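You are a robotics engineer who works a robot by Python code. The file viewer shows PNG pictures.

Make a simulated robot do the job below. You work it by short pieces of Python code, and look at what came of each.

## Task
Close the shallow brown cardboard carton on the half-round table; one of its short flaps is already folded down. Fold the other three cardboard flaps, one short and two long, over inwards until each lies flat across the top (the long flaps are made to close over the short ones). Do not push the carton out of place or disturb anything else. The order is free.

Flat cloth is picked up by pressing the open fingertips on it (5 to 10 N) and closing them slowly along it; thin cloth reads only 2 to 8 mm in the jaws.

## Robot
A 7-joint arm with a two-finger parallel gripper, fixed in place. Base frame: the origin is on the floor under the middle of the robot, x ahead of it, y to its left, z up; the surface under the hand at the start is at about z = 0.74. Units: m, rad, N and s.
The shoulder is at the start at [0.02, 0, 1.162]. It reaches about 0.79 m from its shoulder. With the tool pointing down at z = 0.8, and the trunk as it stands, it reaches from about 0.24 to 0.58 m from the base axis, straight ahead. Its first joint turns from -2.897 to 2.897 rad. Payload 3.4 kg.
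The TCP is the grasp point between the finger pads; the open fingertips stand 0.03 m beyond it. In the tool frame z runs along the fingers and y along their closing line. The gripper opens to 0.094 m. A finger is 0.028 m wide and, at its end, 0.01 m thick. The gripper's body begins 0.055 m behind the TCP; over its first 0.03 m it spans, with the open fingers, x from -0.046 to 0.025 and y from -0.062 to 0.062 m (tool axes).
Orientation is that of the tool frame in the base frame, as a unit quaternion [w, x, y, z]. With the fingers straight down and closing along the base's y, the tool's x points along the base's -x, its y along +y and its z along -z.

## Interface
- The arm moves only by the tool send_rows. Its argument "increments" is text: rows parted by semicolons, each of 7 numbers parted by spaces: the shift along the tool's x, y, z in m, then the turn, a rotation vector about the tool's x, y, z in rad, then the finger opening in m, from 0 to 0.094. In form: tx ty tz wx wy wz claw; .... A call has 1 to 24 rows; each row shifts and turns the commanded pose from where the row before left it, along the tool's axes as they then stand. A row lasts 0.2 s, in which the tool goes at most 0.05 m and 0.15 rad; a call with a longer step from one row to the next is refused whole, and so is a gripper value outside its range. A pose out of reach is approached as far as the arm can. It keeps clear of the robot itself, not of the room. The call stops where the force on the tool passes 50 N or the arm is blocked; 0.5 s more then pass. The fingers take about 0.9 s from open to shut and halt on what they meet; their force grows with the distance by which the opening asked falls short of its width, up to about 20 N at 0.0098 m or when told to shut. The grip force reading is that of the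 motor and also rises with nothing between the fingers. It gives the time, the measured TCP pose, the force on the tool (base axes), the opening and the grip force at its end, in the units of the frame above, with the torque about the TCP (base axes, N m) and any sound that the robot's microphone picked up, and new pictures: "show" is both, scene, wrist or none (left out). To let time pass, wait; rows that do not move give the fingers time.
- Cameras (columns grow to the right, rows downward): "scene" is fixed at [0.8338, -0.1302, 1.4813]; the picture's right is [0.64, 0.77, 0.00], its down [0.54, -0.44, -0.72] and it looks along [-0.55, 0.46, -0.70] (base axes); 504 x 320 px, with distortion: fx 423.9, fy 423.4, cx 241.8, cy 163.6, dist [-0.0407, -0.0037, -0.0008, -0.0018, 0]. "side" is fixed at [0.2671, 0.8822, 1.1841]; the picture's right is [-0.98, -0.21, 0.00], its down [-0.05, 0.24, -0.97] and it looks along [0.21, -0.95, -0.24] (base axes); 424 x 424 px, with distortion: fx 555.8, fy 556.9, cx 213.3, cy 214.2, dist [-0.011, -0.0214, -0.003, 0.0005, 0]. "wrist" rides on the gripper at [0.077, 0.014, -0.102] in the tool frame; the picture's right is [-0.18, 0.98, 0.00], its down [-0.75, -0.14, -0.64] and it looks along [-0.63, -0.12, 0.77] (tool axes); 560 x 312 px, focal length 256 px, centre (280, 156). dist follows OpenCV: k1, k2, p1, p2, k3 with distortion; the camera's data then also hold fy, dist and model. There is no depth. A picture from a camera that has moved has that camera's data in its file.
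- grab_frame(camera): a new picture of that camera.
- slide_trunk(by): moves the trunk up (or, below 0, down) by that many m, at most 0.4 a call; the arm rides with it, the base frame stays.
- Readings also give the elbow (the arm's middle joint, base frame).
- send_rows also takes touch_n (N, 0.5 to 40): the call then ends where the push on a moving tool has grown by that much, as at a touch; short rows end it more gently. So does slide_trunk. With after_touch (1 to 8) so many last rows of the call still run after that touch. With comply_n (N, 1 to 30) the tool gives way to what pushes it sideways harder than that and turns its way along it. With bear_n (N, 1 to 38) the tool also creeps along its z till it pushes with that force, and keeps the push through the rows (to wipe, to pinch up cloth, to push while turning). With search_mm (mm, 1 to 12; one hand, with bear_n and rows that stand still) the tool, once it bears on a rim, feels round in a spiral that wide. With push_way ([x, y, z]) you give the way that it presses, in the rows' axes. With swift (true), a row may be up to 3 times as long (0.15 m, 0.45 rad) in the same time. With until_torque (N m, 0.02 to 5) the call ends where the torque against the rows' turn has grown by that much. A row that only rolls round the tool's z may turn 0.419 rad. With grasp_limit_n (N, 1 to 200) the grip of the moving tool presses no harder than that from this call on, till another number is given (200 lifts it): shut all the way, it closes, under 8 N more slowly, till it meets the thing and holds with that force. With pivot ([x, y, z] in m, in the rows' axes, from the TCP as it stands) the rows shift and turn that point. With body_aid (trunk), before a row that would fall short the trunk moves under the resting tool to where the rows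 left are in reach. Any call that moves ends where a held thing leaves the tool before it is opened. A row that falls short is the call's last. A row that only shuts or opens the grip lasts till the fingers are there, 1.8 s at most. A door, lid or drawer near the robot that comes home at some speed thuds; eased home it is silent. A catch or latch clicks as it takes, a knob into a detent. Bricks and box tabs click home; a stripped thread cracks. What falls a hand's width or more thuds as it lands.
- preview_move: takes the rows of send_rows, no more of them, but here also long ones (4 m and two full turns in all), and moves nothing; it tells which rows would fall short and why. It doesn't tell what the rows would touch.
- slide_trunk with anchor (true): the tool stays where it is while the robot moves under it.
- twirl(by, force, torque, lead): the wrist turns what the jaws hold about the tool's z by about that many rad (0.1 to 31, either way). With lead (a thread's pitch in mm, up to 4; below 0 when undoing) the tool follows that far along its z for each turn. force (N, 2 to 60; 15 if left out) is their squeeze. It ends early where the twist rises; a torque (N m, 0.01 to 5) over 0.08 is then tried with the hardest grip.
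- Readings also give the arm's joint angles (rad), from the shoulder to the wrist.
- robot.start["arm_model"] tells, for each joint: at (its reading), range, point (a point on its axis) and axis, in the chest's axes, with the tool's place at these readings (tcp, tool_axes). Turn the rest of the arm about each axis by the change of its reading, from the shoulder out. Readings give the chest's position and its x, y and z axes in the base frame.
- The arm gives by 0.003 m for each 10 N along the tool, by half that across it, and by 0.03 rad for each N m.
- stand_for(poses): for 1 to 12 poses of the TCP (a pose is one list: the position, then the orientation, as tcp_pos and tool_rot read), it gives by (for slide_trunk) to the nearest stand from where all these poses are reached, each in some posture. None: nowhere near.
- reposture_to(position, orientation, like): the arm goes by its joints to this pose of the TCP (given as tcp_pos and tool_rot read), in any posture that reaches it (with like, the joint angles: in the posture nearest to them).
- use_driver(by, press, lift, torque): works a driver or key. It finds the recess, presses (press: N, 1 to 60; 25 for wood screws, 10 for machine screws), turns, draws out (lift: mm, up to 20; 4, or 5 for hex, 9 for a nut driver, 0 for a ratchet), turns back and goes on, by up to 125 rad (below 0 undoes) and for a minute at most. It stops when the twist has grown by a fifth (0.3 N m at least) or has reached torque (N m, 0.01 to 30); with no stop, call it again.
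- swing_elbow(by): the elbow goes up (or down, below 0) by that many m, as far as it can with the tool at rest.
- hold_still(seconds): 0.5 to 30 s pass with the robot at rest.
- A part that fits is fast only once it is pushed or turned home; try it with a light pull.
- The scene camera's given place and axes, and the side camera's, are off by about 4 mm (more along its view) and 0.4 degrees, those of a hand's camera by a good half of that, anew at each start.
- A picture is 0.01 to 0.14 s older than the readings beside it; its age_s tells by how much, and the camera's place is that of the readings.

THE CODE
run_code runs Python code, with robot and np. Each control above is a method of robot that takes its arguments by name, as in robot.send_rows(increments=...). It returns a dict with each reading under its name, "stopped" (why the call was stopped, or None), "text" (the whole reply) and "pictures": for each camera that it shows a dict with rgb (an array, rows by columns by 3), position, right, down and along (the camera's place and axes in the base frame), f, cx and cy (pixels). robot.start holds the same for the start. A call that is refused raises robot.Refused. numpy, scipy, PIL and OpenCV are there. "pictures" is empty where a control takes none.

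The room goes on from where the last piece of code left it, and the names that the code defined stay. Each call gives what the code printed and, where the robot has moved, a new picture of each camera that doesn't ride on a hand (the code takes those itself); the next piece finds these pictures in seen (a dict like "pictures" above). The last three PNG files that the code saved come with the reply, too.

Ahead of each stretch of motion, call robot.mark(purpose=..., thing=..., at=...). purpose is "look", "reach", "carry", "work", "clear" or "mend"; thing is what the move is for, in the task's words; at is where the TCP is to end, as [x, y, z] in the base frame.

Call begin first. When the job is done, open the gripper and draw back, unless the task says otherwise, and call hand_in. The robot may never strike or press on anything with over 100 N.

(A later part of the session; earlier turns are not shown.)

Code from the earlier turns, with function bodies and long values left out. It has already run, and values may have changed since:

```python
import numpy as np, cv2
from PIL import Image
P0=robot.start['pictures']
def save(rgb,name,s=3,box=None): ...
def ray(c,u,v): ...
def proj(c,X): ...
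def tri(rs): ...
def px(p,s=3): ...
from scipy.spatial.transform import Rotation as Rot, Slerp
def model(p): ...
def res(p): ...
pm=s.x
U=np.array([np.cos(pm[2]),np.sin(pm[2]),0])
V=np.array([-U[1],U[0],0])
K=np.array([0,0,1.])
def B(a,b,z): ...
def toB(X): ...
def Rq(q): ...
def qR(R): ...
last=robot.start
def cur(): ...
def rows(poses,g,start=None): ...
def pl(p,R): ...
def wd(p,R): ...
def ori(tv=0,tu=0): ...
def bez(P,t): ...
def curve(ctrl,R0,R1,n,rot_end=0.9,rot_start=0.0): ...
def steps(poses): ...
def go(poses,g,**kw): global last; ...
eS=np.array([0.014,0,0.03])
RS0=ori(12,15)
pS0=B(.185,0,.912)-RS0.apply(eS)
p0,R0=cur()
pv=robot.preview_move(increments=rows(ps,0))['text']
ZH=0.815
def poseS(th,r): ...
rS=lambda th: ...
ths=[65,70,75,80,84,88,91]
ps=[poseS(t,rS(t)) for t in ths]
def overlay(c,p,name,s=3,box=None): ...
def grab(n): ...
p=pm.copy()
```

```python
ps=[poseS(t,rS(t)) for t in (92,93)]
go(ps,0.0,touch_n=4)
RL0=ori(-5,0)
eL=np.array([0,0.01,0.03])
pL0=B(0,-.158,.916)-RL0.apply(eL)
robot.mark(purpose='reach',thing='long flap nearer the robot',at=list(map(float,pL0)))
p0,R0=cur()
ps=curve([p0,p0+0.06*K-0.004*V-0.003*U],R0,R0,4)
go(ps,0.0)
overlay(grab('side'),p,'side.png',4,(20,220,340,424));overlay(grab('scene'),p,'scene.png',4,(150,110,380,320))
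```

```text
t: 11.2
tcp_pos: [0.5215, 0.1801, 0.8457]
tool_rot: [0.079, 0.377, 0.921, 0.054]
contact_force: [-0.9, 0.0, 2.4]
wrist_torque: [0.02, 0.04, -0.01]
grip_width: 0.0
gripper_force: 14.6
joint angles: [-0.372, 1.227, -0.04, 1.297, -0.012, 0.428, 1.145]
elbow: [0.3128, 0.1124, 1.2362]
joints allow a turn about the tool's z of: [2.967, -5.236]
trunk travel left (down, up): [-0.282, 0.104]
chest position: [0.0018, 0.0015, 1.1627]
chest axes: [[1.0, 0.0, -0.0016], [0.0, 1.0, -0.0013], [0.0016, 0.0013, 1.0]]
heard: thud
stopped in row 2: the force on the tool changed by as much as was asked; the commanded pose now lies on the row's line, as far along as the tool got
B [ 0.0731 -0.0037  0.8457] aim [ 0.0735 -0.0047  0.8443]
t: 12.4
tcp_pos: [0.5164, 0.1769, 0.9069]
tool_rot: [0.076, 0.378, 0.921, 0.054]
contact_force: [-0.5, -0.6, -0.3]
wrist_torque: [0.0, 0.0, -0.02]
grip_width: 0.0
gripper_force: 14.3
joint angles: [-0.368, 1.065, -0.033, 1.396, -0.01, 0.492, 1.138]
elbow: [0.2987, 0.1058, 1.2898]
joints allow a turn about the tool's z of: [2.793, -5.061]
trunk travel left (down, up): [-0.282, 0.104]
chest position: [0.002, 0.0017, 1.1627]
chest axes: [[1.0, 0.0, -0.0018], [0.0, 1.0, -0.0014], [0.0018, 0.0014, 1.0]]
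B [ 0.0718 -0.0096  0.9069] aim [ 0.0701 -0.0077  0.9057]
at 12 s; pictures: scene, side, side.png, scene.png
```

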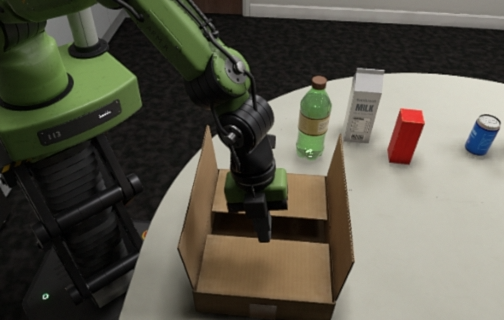

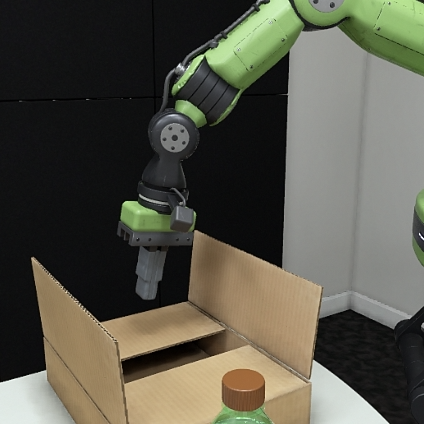

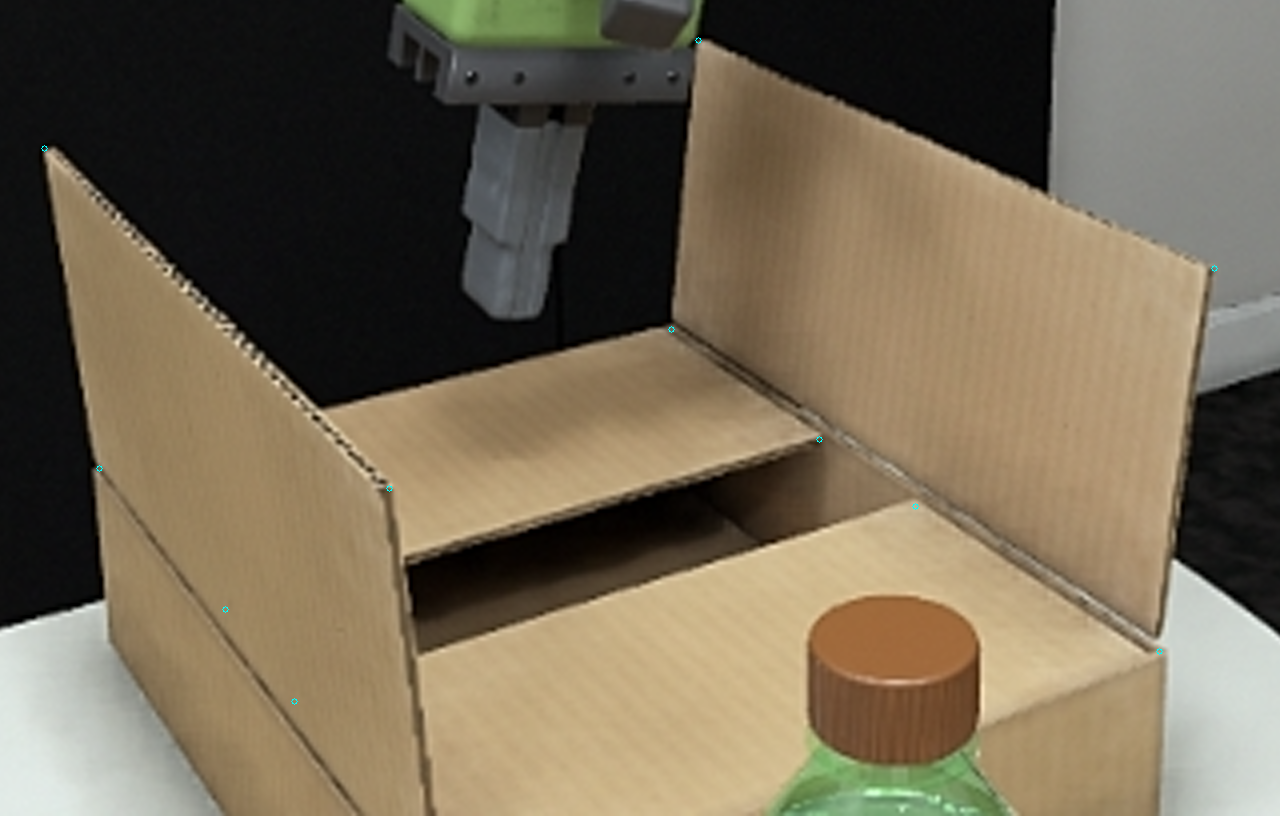

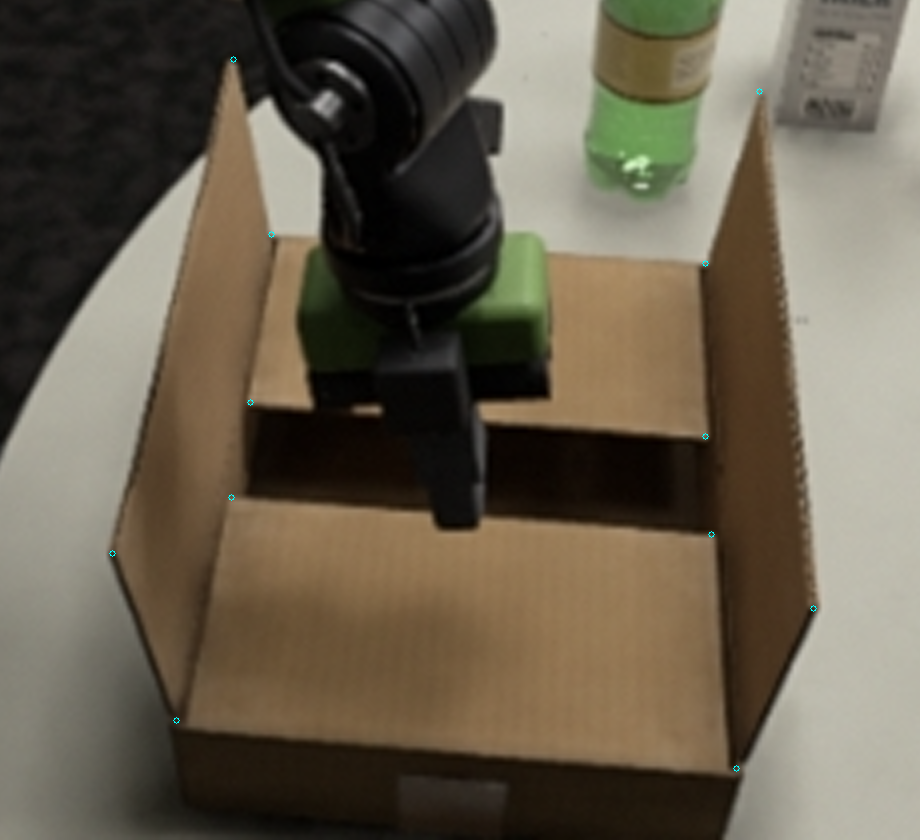

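```python
RL0=ori(0,0)
ZL=0.818
def poseL(th,r):
    t=np.radians(th)
    return B(0,-.1201+r*np.sin(t)-.002*np.cos(t),ZL+r*np.cos(t)+.002*np.sin(t))-RL0.apply(eL),RL0
rL=lambda th:np.interp(th,[-20,0,90,120],[.104,.102,.090,.088])
pL0=poseL(-19,rL(-19))[0]
p0,R0=cur()
ps=curve([p0,p0+0.12*K,B(.01,-.15,1.05),pL0+0.09*K-0.005*V,pL0],R0,RL0,13)
for q,R in ps: print(toB(q+R.apply([0,0,.03])).round(3),round(wd(q,R),3))
print(steps(ps))
ps2=[poseL(t,rL(t)) for t in [-15,-10,-5,0,6,12,19,26,33,40,47]]
pv=robot.preview_move(increments=rows(ps+ps2,0))['text'];print(pv)
if 'every row' in pv:
    robot.mark(purpose='reach',thing='long flap nearer the robot',at=list(map(float,pL0)))
    go(ps,0.0,show='wrist')
    save(last['pictures']['wrist']['rgb'],'wrist.png',2)
```

```text
[ 0.075 -0.005  0.885] 0.492
[ 0.074 -0.007  0.9  ] 0.491
[ 0.071 -0.014  0.921] 0.487
[ 0.065 -0.026  0.943] 0.478
[ 0.057 -0.045  0.965] 0.463
[ 0.045 -0.07   0.982] 0.442
[ 0.033 -0.099  0.993] 0.418
[ 0.019 -0.128  0.995] 0.391
[ 0.008 -0.153  0.983] 0.366
[ 0.002 -0.164  0.96 ] 0.355
[ 0.    -0.166  0.939] 0.353
[ 0.    -0.166  0.923] 0.354
[-0.    -0.166  0.916] 0.354
(np.float64(0.0325), 0.0215)
every row is in reach
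t: 15.4
tcp_pos: [0.3548, 0.1179, 0.9417]
tool_rot: [0.0, 0.384, 0.924, -0.001]
contact_force: [0.0, 0.2, -0.6]
wrist_torque: [0.0, -0.01, -0.01]
grip_width: 0.0
gripper_force: 14.3
joint angles: [-0.344, 0.721, -0.012, 2.093, -0.009, 0.326, 1.126]
elbow: [0.2448, 0.0779, 1.3805]
joints allow a turn about the tool's z of: [1.92, -4.189]
trunk travel left (down, up): [-0.282, 0.104]
chest position: [0.0007, 0.0014, 1.1606]
chest axes: [[1.0, 0.0, -0.0016], [0.0, 1.0, -0.0013], [0.0016, 0.0013, 1.0]]
B [-6.000e-04 -1.656e-01  9.417e-01] aim [-0.     -0.1658  0.9456]
at 15 s; pictures: scene, side, wrist.png
```

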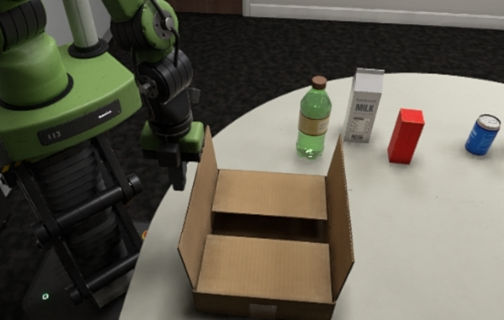

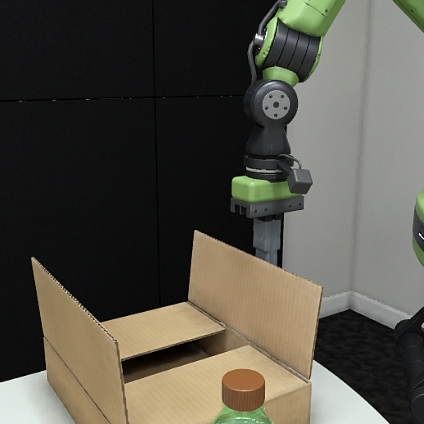

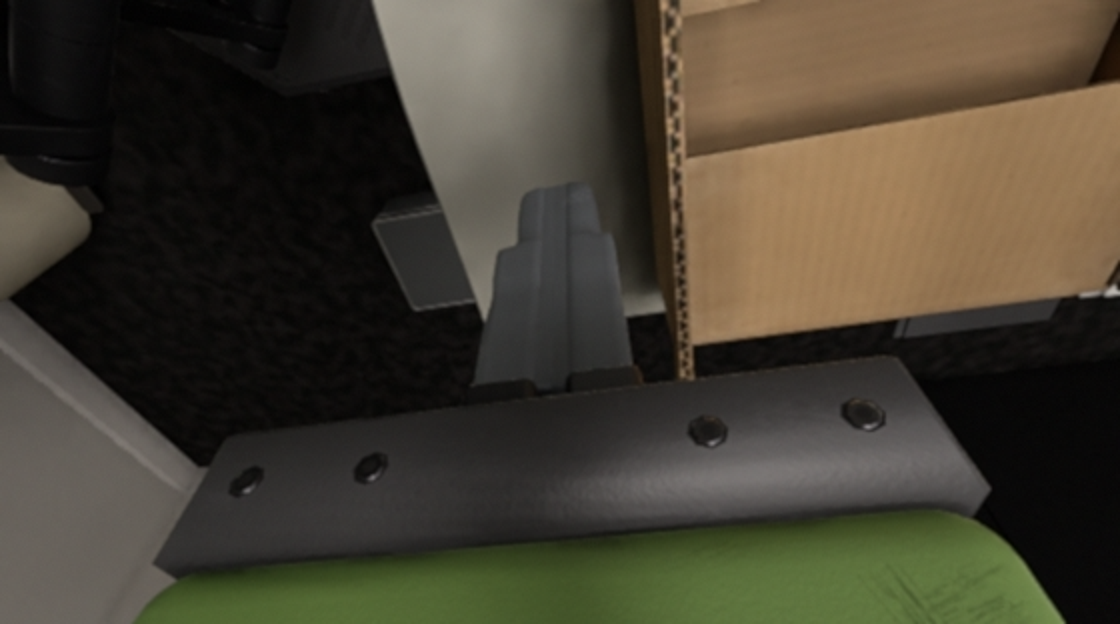

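```python
robot.mark(purpose='work',thing='fold the near long flap inwards',at=list(map(float,poseL(90,.09)[0])))
ps=[poseL(t,rL(t)) for t in [-15,-10,-5,0,6,12,19,26,33,40,47,54,61,68,74,79,83]]
go(ps,0.0)
if not last['stopped']:
    ps=[poseL(t,rL(t)) for t in [85,86.5,87.7,88.6,89.3,90,90.6,91.2]]
    go(ps,0.0,touch_n=3,show='wrist')
    save(last['pictures']['wrist']['rgb'],'wrist.png',2)
p=pm.copy();p[11]=np.pi/2;p[9]=np.pi/2
overlay(grab('side'),p,'side.png',4,(20,220,340,424));overlay(grab('scene'),p,'scene.png',4,(150,110,380,320))
```

```text
t: 19.1
tcp_pos: [0.4467, 0.2072, 0.8611]
tool_rot: [0.0, 0.384, 0.924, 0.0]
contact_force: [0.0, 0.3, -0.2]
wrist_torque: [0.0, 0.0, -0.01]
grip_width: 0.0
gripper_force: 14.6
joint angles: [-0.433, 1.131, 0.037, 1.454, 0.04, 0.555, 1.218]
elbow: [0.2956, 0.1304, 1.2679]
joints allow a turn about the tool's z of: [2.618, -5.061]
trunk travel left (down, up): [-0.282, 0.104]
chest position: [0.0011, 0.0017, 1.1606]
chest axes: [[1.0, 0.0, -0.0019], [0.0, 1.0, -0.0016], [0.0019, 0.0016, 1.0]]
B [ 0.0011 -0.0375  0.8611] aim [ 0.     -0.0401  0.8611]
t: 21.0
tcp_pos: [0.4419, 0.204, 0.8515]
tool_rot: [0.0, 0.384, 0.924, 0.0]
contact_force: [0.1, 0.6, -0.5]
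wrist_torque: [0.0, 0.01, 0.01]
grip_width: 0.0
gripper_force: 14.3
joint angles: [-0.433, 1.148, 0.038, 1.468, 0.04, 0.524, 1.218]
elbow: [0.3001, 0.1324, 1.2615]
joints allow a turn about the tool's z of: [2.443, -5.061]
trunk travel left (down, up): [-0.282, 0.104]
chest position: [0.001, 0.0017, 1.1606]
chest axes: [[1.0, 0.0, -0.0018], [0.0, 1.0, -0.0016], [0.0018, 0.0016, 1.0]]
B [-0.     -0.0432  0.8515] aim [-0.     -0.0402  0.8481]
at 21 s; pictures: scene, side, wrist.png, side.png, scene.png
```

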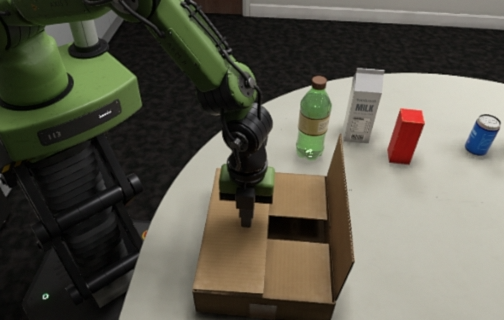

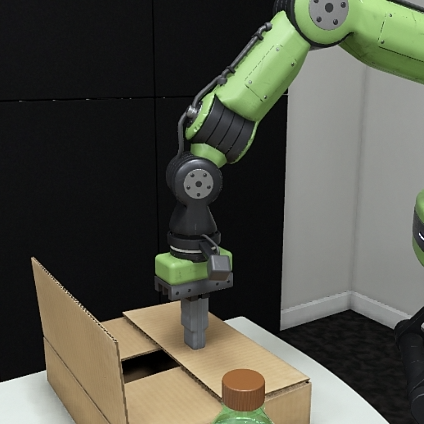

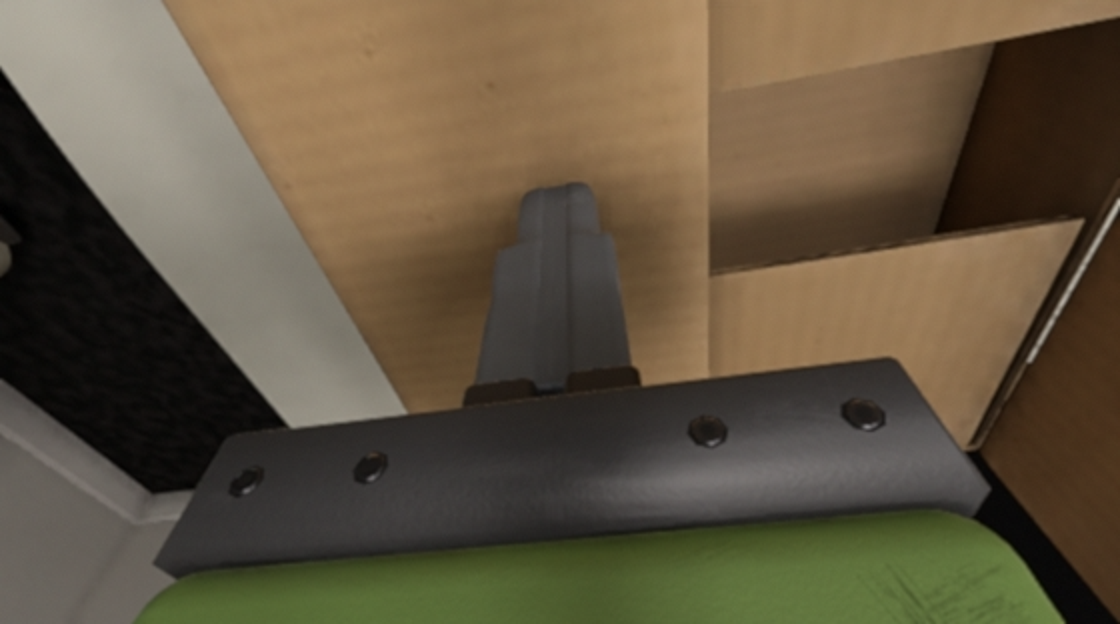

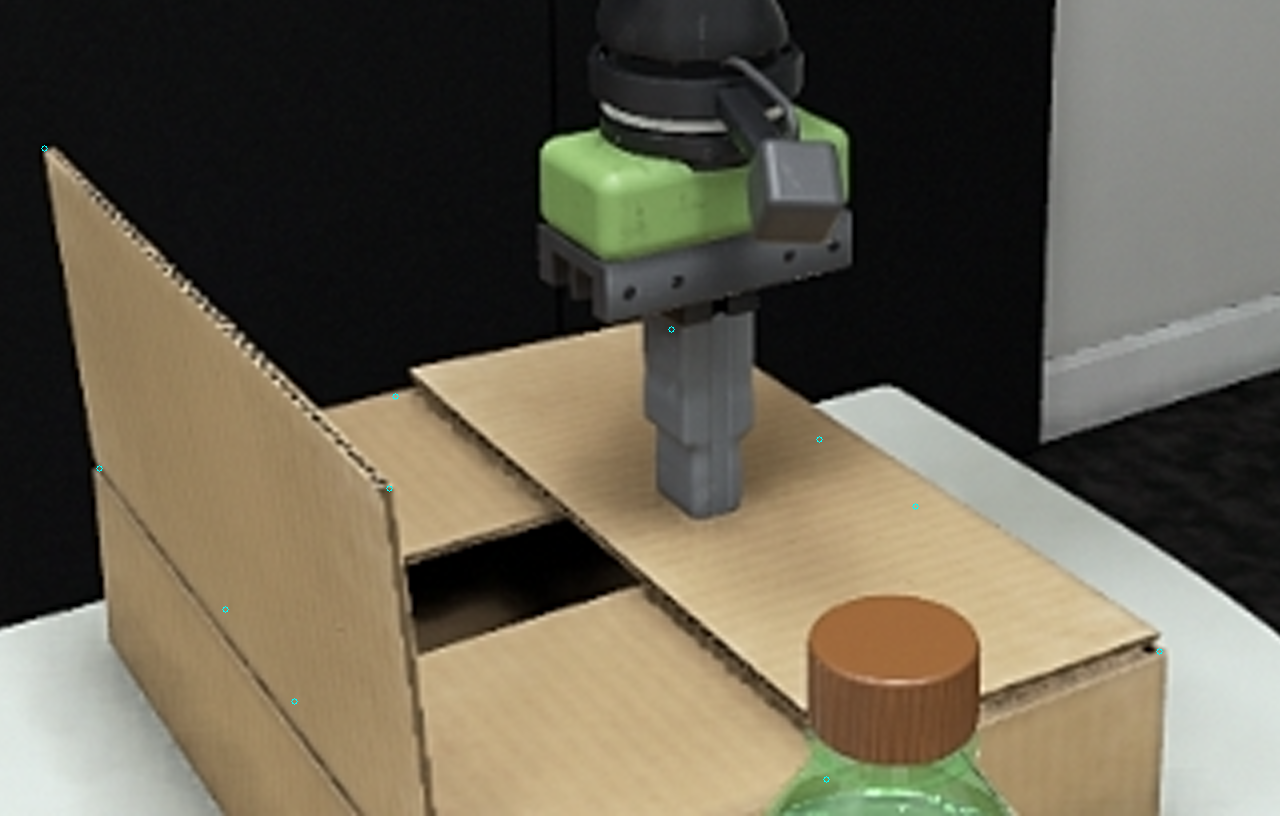

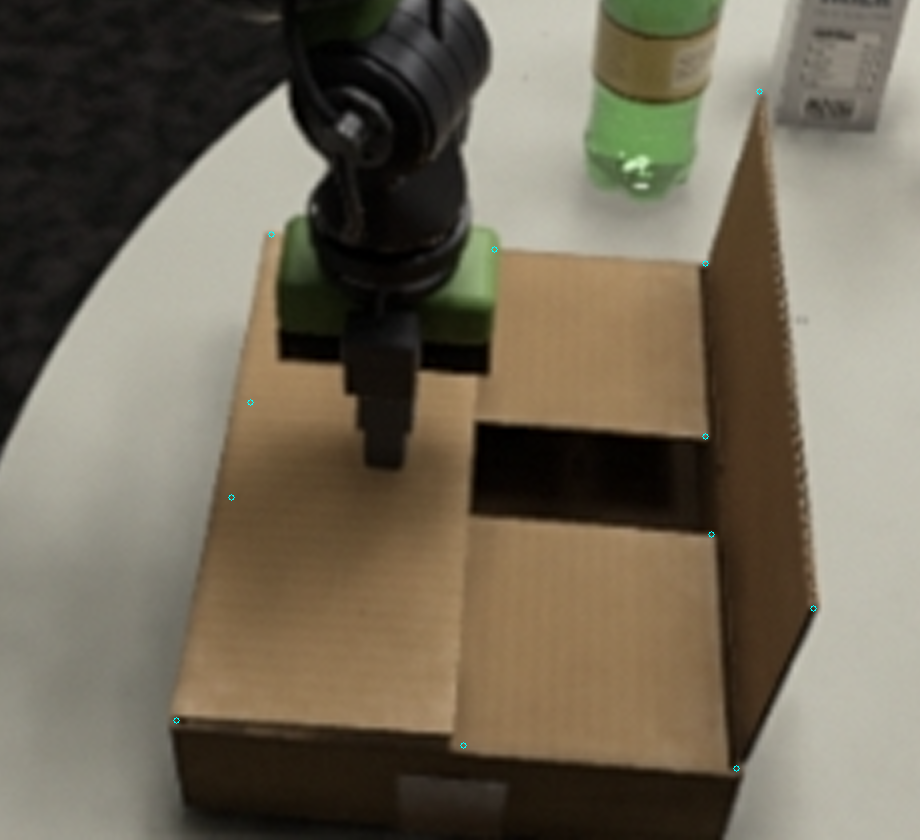

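```python
p0,R0=cur()
go([(p0-K*0.001*i,R0) for i in range(1,7)],0.0,touch_n=3)
eR=np.array([0,-0.01,0.03])
def poseR(th,r):
    t=np.radians(th);R=ori(np.interp(th,[-20,0,45,90],[33,29,15,10]),0)
    return B(0,.1201-r*np.sin(t)+.002*np.cos(t),ZL+r*np.cos(t)+.002*np.sin(t))-R.apply(eR),R
rR=lambda th:np.interp(th,[-20,-10,0,30,90,120],[.112,.107,.105,.100,.091,.09])
pR0,RR0=poseR(-20,rR(-20))
p0,R0=cur()
ps=curve([p0,p0+0.12*K,B(0,.07,1.05),pR0+0.09*K+0.005*V,pR0],R0,RR0,14)
for q,R in ps: print(toB(q+R.apply(eR)).round(3),round(wd(q,R),3))
print(steps(ps))
ps2=[poseR(t,rR(t)) for t in [-10,0,12,26,40,54,68,80,90]]
print([round(wd(*x),3) for x in ps2])
pv=robot.preview_move(increments=rows(ps+ps2,0))['text'];print(pv)
if 'every row' in pv:
    robot.mark(purpose='reach',thing='long flap farther from the robot',at=list(map(float,pR0)))
    go(ps,0.0,show='wrist')
    save(last['pictures']['wrist']['rgb'],'wrist.png',2)
    overlay(grab('side'),p,'side.png',4,(0,180,340,424))
```

```text
t: 22.6
tcp_pos: [0.4416, 0.2061, 0.8487]
tool_rot: [0.0, 0.384, 0.924, 0.0]
contact_force: [-1.4, -0.3, 1.4]
wrist_torque: [-0.03, 0.0, 0.01]
grip_width: 0.0
gripper_force: 14.3
joint angles: [-0.433, 1.155, 0.038, 1.461, 0.04, 0.524, 1.216]
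elbow: [0.3002, 0.1301, 1.2606]
joints allow a turn about the tool's z of: [2.443, -5.061]
trunk travel left (down, up): [-0.282, 0.104]
chest position: [0.0008, 0.0015, 1.1606]
chest axes: [[1.0, 0.0, -0.0016], [0.0, 1.0, -0.0014], [0.0016, 0.0014, 1.0]]
stopped in row 5: the force on the tool changed by as much as was asked; the commanded pose now lies on the row's line, as far along as the tool got
B [-0.0017 -0.0419  0.8487] aim [-0.     -0.0432  0.8455]
[-0.002 -0.051  0.826] 0.475
[-0.002 -0.049  0.841] 0.467
[-0.002 -0.043  0.862] 0.459
[-0.002 -0.033  0.887] 0.455
[-0.001 -0.016  0.913] 0.456
[-0.001  0.006  0.939] 0.464
[-0.001  0.033  0.961] 0.477
[-0.001  0.065  0.978] 0.495
[-0.     0.098  0.986] 0.516
[-0.     0.129  0.982] 0.535
[-0.     0.15   0.965] 0.546
[-0.     0.159  0.945] 0.548
[-0.    0.16  0.93] 0.549
[0.    0.16  0.923] 0.549
(np.float64(0.034), 0.0616)
[np.float64(0.537), np.float64(0.526), np.float64(0.518), np.float64(0.513), np.float64(0.511), np.float64(0.508), np.float64(0.507), np.float64(0.511), np.float64(0.518)]
every row is in reach
t: 25.7
tcp_pos: [0.5795, 0.3424, 0.9523]
tool_rot: [0.109, 0.365, 0.886, 0.264]
contact_force: [0.2, -0.4, 0.3]
wrist_torque: [-0.01, 0.03, -0.03]
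grip_width: 0.0
gripper_force: 14.1
joint angles: [-0.422, 1.216, 0.168, 0.967, -0.037, 0.41, 1.243]
elbow: [0.3039, 0.1346, 1.2413]
joints allow a turn about the tool's z of: [3.491, -6.283]
trunk travel left (down, up): [-0.282, 0.104]
chest position: [0.0015, 0.003, 1.1615]
chest axes: [[1.0, 0.0, -0.002], [0.0, 1.0, -0.0017], [0.002, 0.0017, 1.0]]
B [-8.000e-04  1.520e-01  9.523e-01] aim [0.     0.1523 0.9532]
at 26 s; pictures: scene, side, wrist.png, side.png
```

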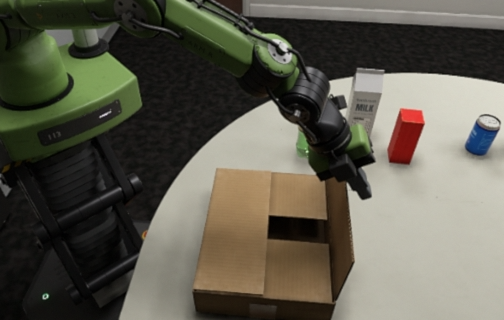

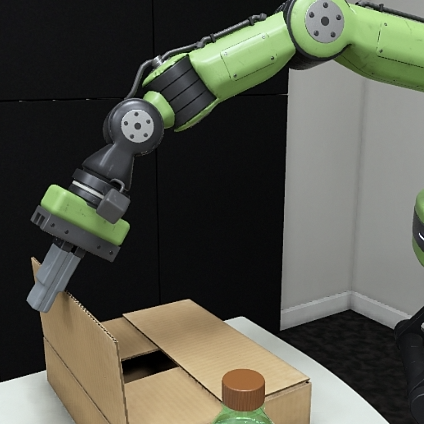

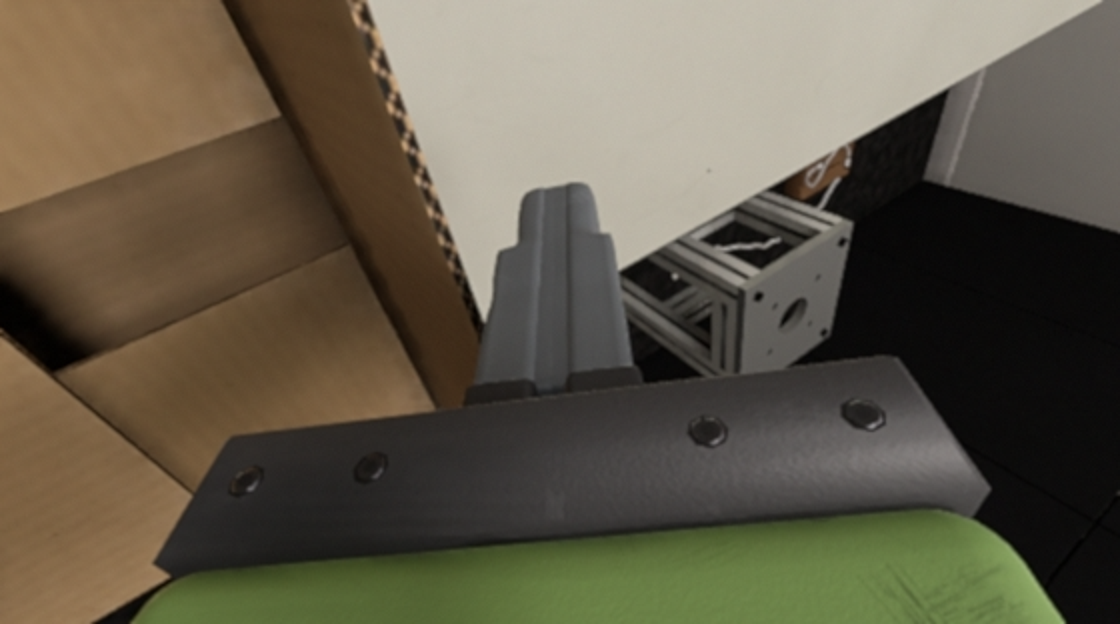

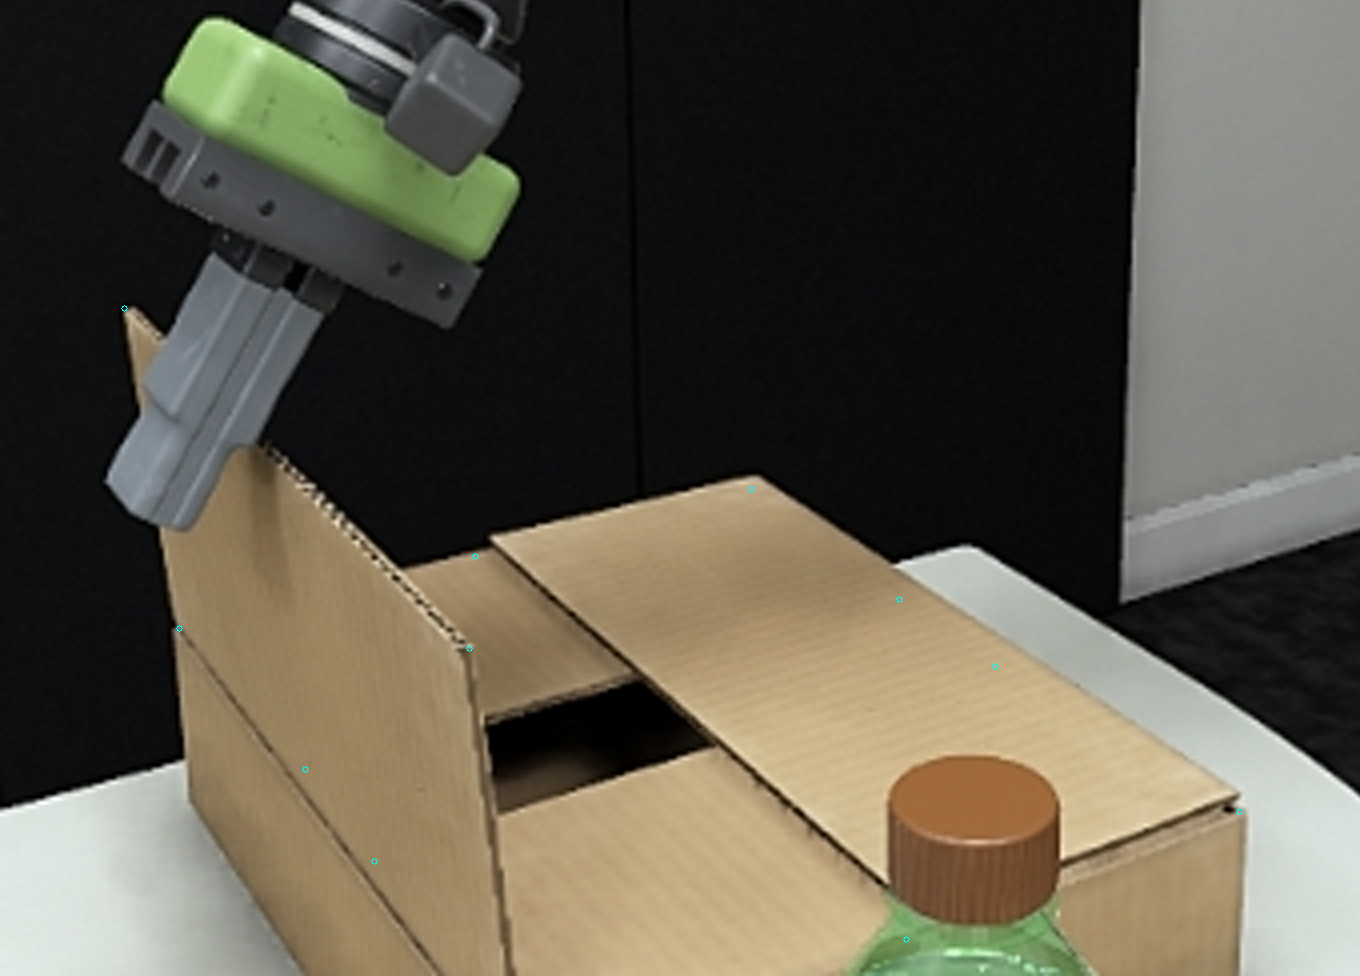

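```python
robot.mark(purpose='work',thing='fold the far long flap inwards',at=list(map(float,poseR(91,.091)[0])))
ps=[poseR(t,rR(t)) for t in [-17,-13,-9,-4,1,7,13,19,26,33,40,47,54,61,68,74,79,83]]
print(steps(ps))
go(ps,0.0)
if not last['stopped']:
    ps=[poseR(t,rR(t)) for t in [85,86.5,87.7,88.6,89.3,90,90.6,91.2,91.8,92.4,93,93.6,94.2,94.8]]
    go(ps,0.0,touch_n=3,show='wrist')
    save(last['pictures']['wrist']['rgb'],'wrist.png',2)
p[10]=np.pi/2
overlay(grab('side'),p,'side.png',4,(20,220,340,424));overlay(grab('scene'),p,'scene.png',4,(150,110,380,320))
```

```text
(np.float64(0.0116), 0.038)
t: 29.8
tcp_pos: [0.4952, 0.2572, 0.8647]
tool_rot: [0.039, 0.383, 0.919, 0.087]
contact_force: [-0.4, -0.1, -0.4]
wrist_torque: [0.02, 0.01, 0.01]
grip_width: 0.0
gripper_force: 14.1
joint angles: [-0.426, 1.203, 0.105, 1.26, 0.047, 0.496, 1.216]
elbow: [0.2995, 0.1319, 1.2483]
joints allow a turn about the tool's z of: [2.967, -5.411]
trunk travel left (down, up): [-0.282, 0.104]
chest position: [0.0014, 0.003, 1.1615]
chest axes: [[1.0, 0.0, -0.0019], [0.0, 1.0, -0.0016], [0.0019, 0.0016, 1.0]]
B [-0.      0.0322  0.8647] aim [0.     0.0332 0.8625]
t: 32.1
tcp_pos: [0.4984, 0.2576, 0.8496]
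tool_rot: [0.032, 0.381, 0.92, 0.082]
contact_force: [1.5, 0.3, 0.9]
wrist_torque: [-0.08, 0.03, -0.01]
grip_width: 0.0
gripper_force: 14.8
joint angles: [-0.424, 1.253, 0.105, 1.204, 0.044, 0.518, 1.21]
elbow: [0.3058, 0.1338, 1.2303]
joints allow a turn about the tool's z of: [3.142, -5.585]
trunk travel left (down, up): [-0.282, 0.104]
chest position: [0.0014, 0.003, 1.1615]
chest axes: [[1.0, 0.0, -0.0019], [0.0, 1.0, -0.0016], [0.0019, 0.0016, 1.0]]
heard: thud
stopped in row 9: the force on the tool changed by as much as was asked; the commanded pose now lies on the row's line, as far along as the tool got
B [0.0019 0.0347 0.8496] aim [-0.      0.034   0.8437]
at 32 s; pictures: scene, side, wrist.png, side.png, scene.png
```

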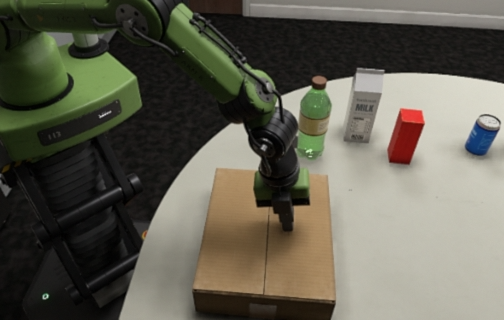

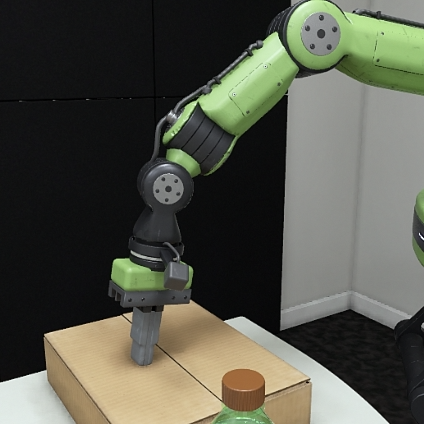

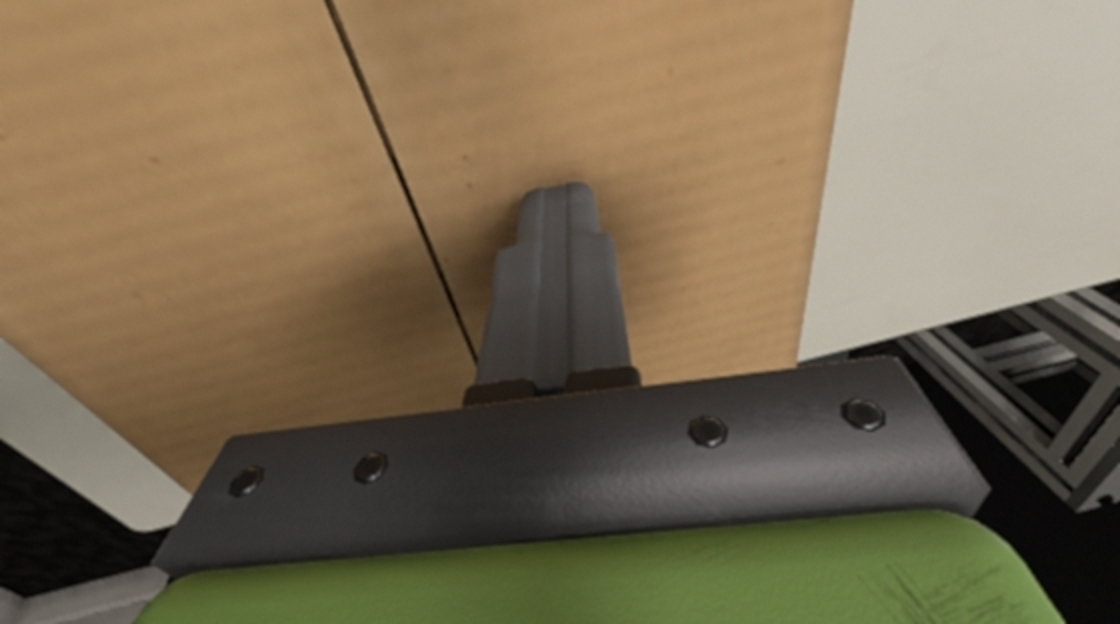

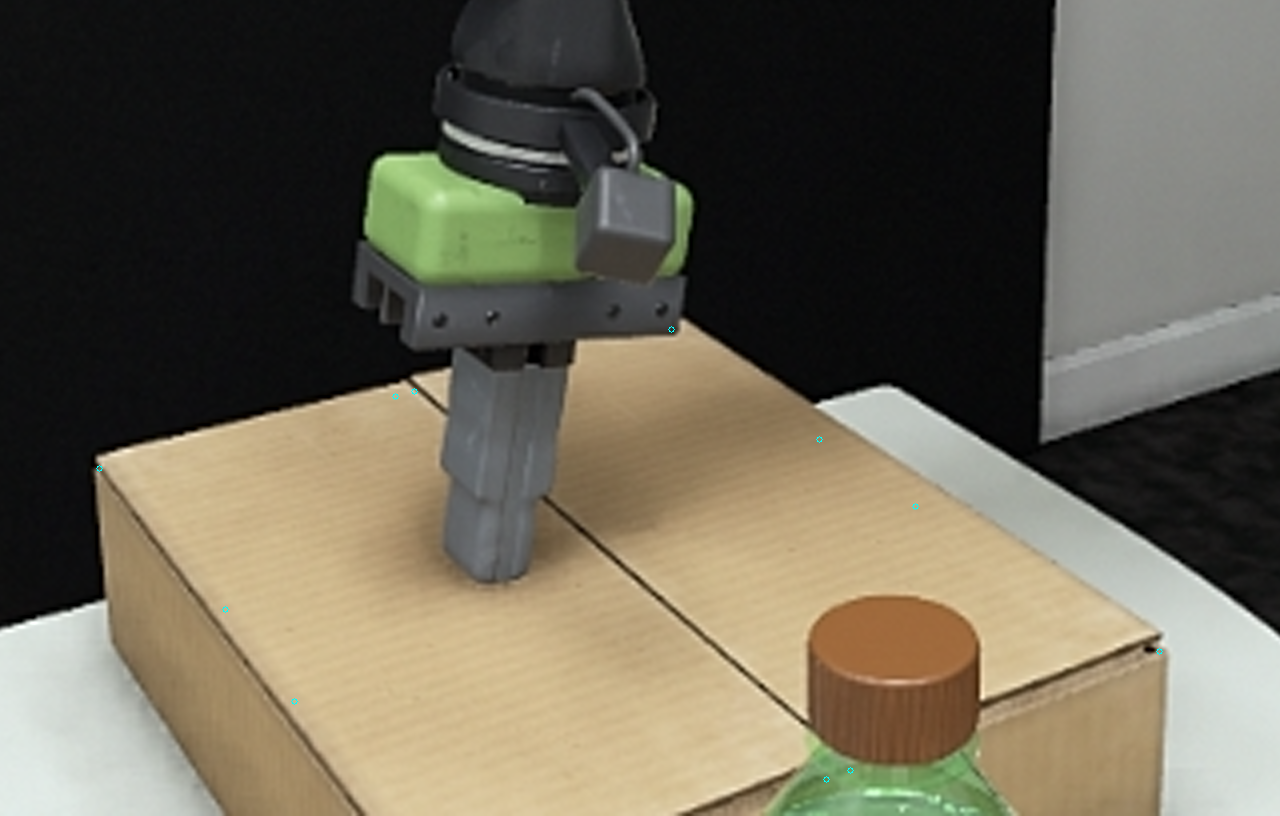

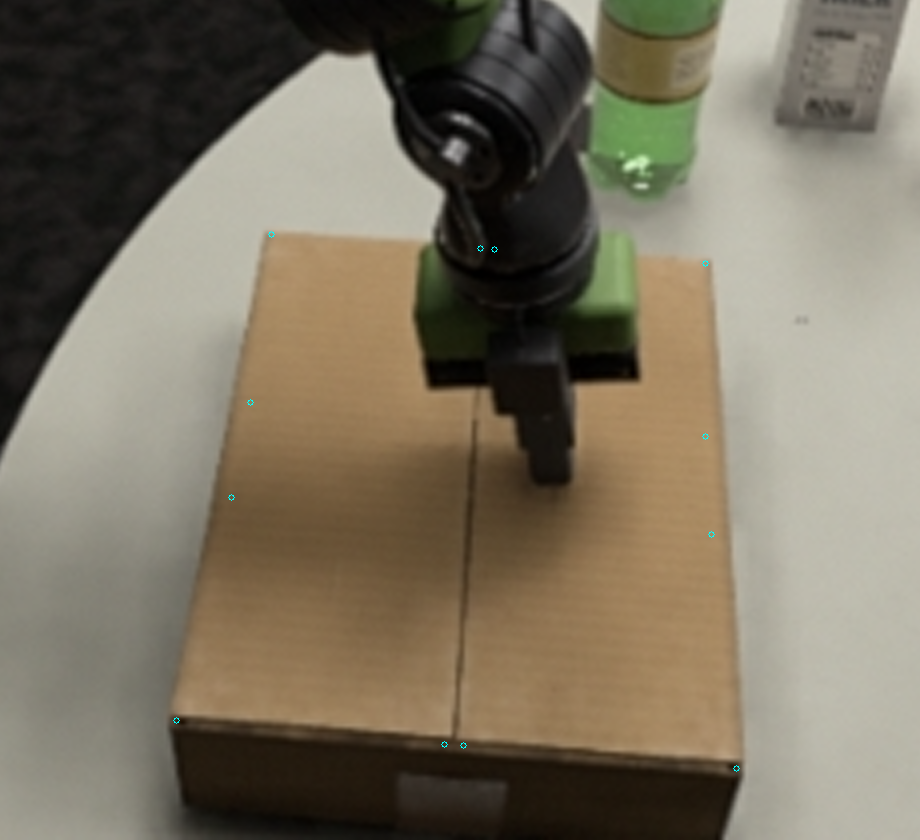

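```python
p0,R0=cur()
pE=B(-.07,-.06,1.05)
ps=curve([p0,p0+0.10*K,pE],R0,ori(0,0),10)
print(steps(ps))
robot.mark(purpose='clear',thing='closed carton',at=list(map(float,pE)))
go(ps,[0,0,0]+[0.094]*7,show='wrist')
import time; time.sleep(2)
a=grab('side');b=grab('scene')
overlay(a,p,'side.png',4,(20,220,340,424))
save(b['rgb'],'scene.png',3)
save((0.5*b['rgb']+0.5*P0['scene']['rgb']),'blend.png',3)
```

```text
(np.float64(0.0339), 0.0264)
t: 34.6
tcp_pos: [0.3788, 0.2439, 1.0528]
tool_rot: [-0.001, 0.383, 0.924, -0.003]
contact_force: [-0.8, -0.9, -0.6]
wrist_torque: [0.01, -0.01, 0.01]
grip_width: 0.0941
gripper_force: 0.2
joint angles: [-0.501, 0.635, 0.173, 1.66, 0.155, 0.852, 1.311]
elbow: [0.2097, 0.1089, 1.4011]
joints allow a turn about the tool's z of: [2.094, -4.712]
trunk travel left (down, up): [-0.282, 0.104]
chest position: [0.0003, 0.001, 1.1618]
chest axes: [[1.0, 0.0, -0.0013], [0.0, 1.0, -0.0015], [0.0013, 0.0015, 1.0]]
B [-0.0728 -0.0596  1.0528] aim [-0.07 -0.06  1.05]
at 35 s; pictures: scene, side, side.png, scene.png, blend.png
```

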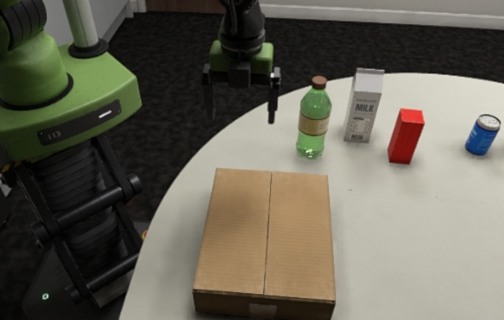

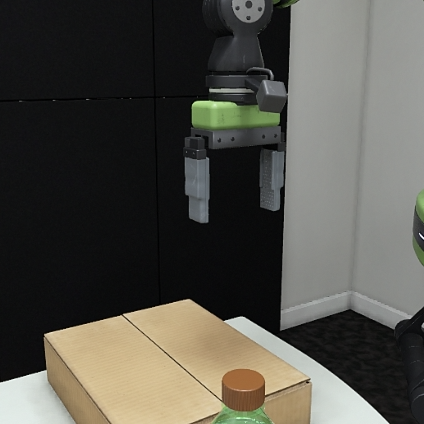

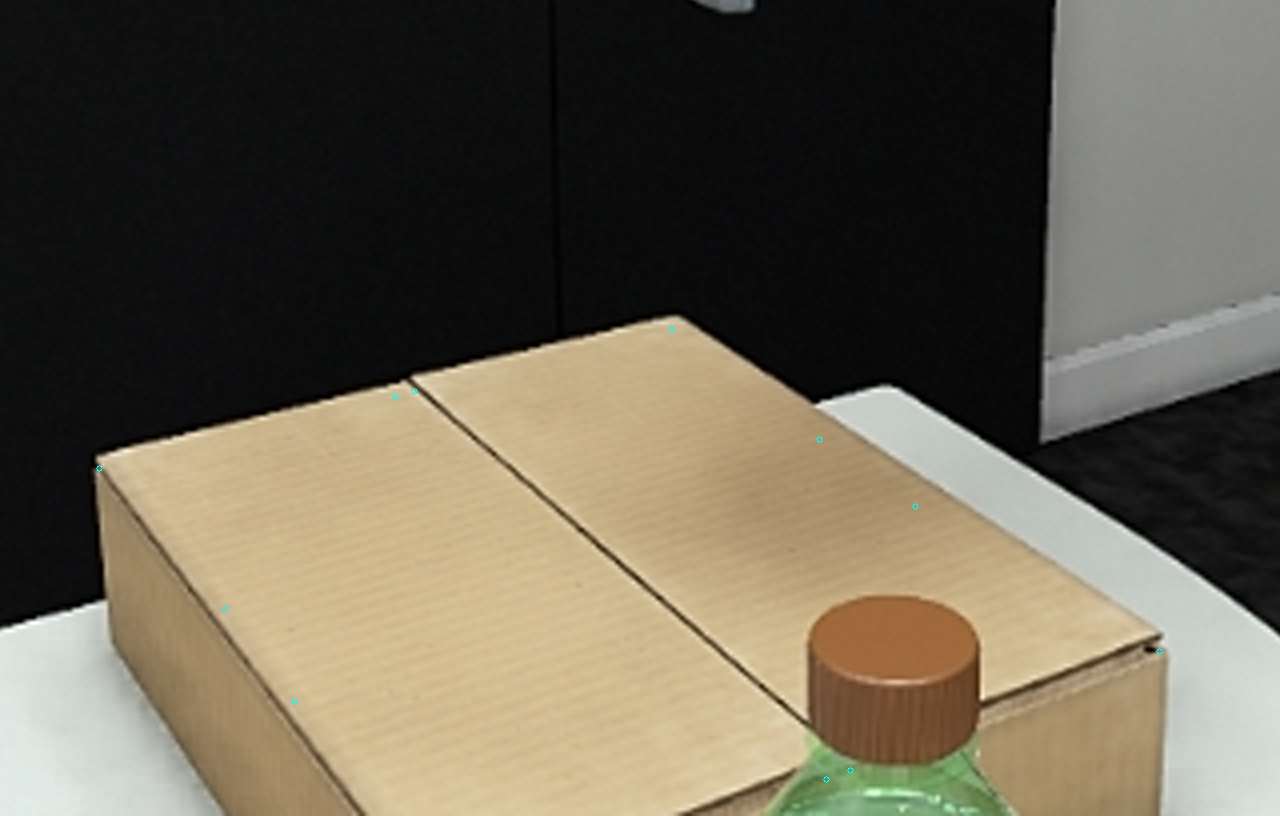

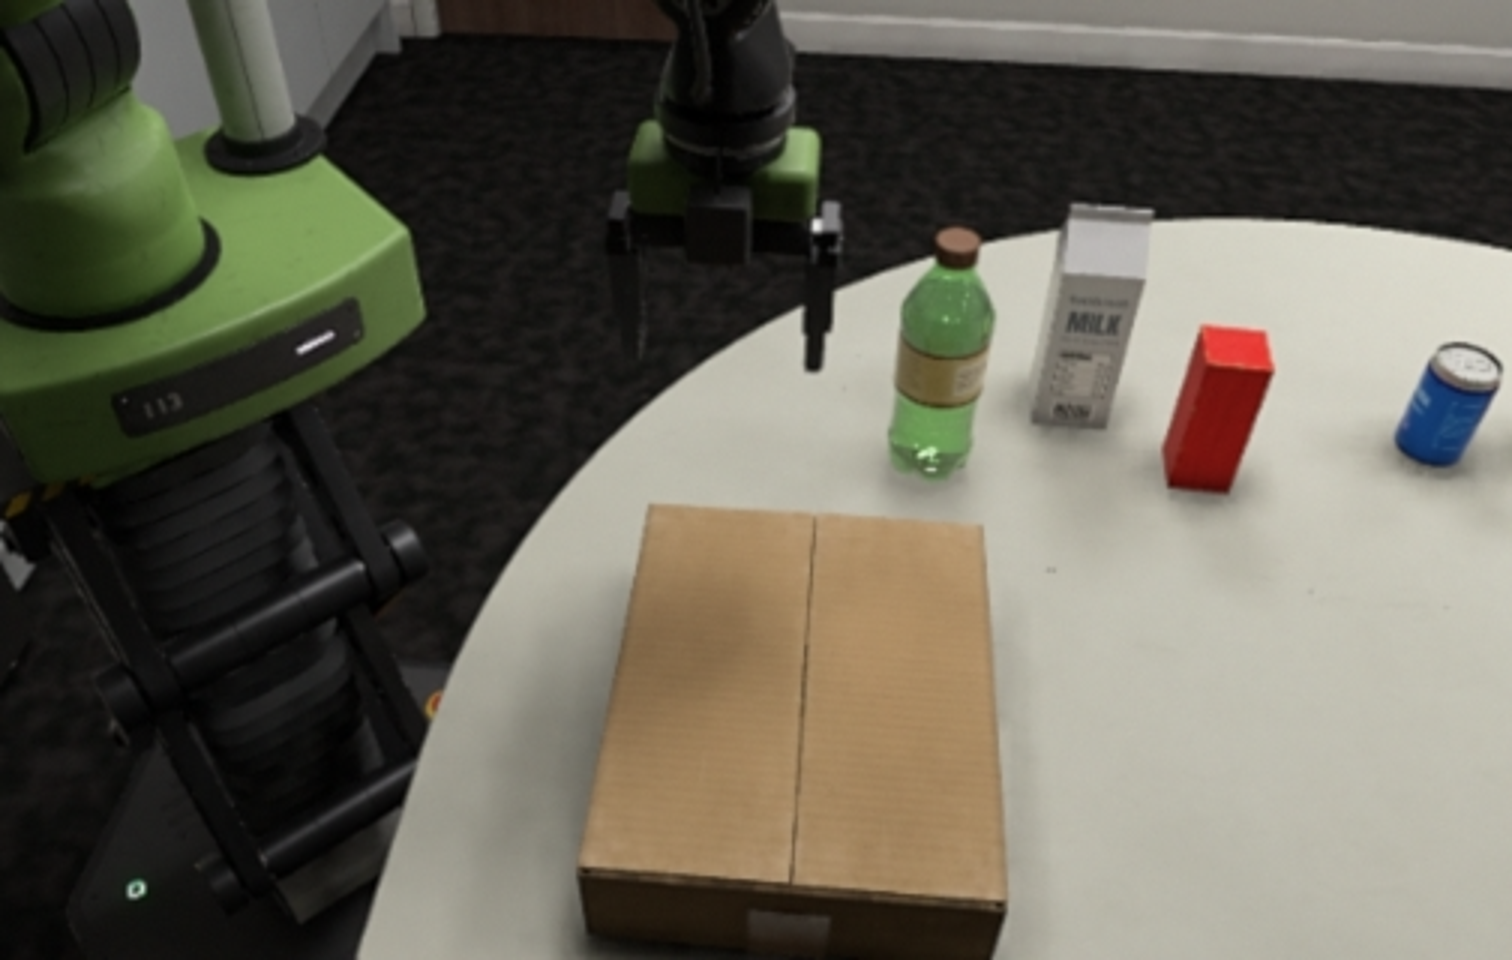

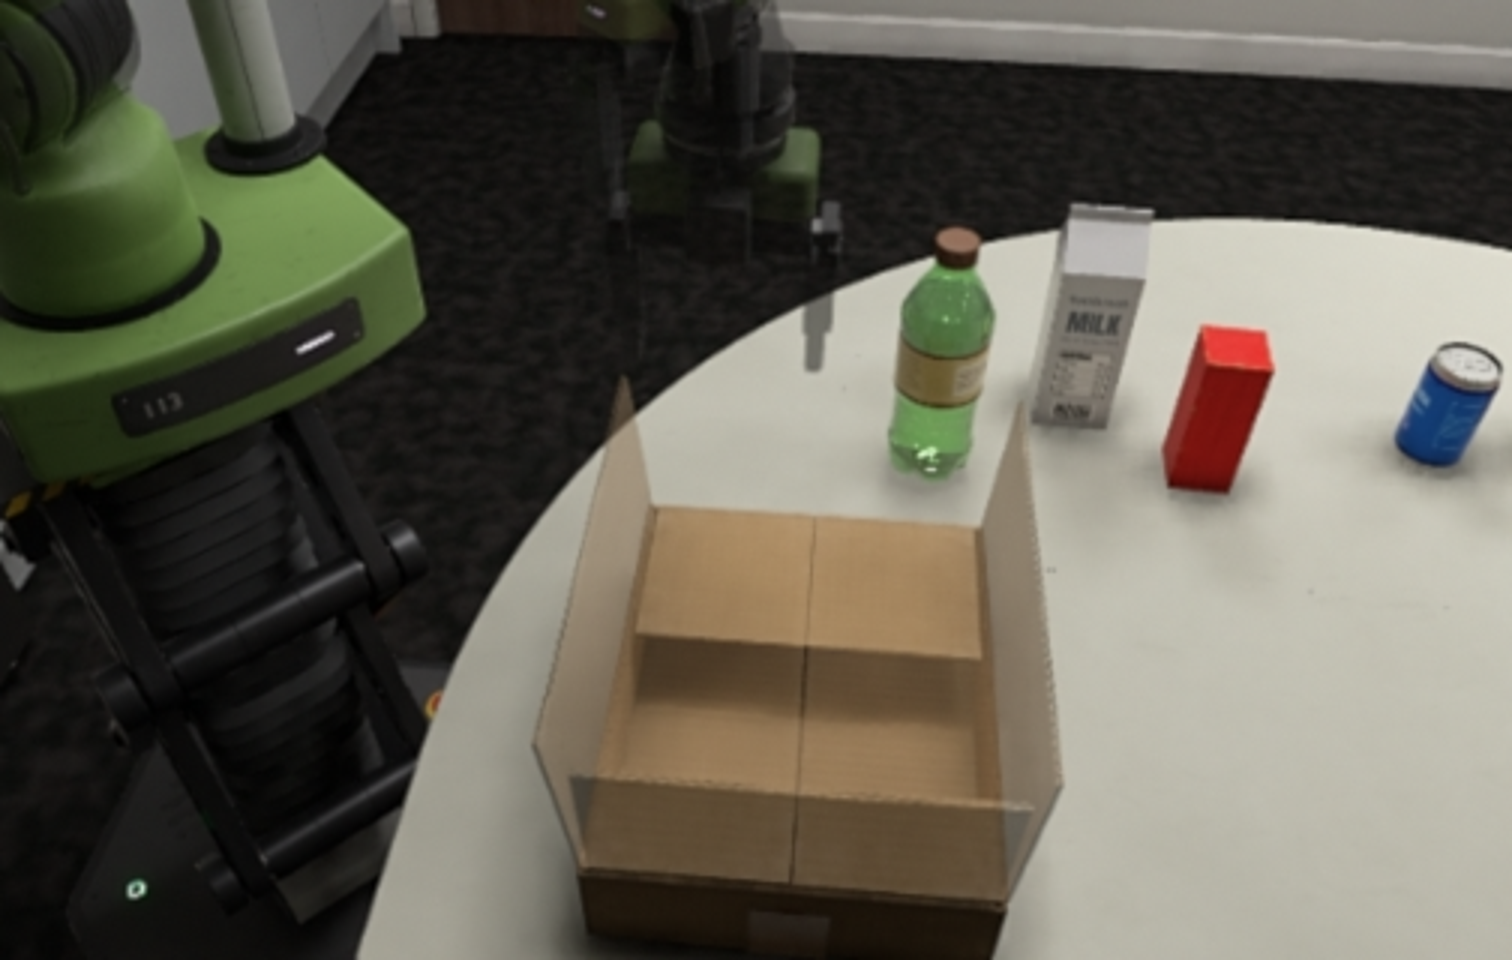

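Request:
hand_in()

```text
Handed in.
```

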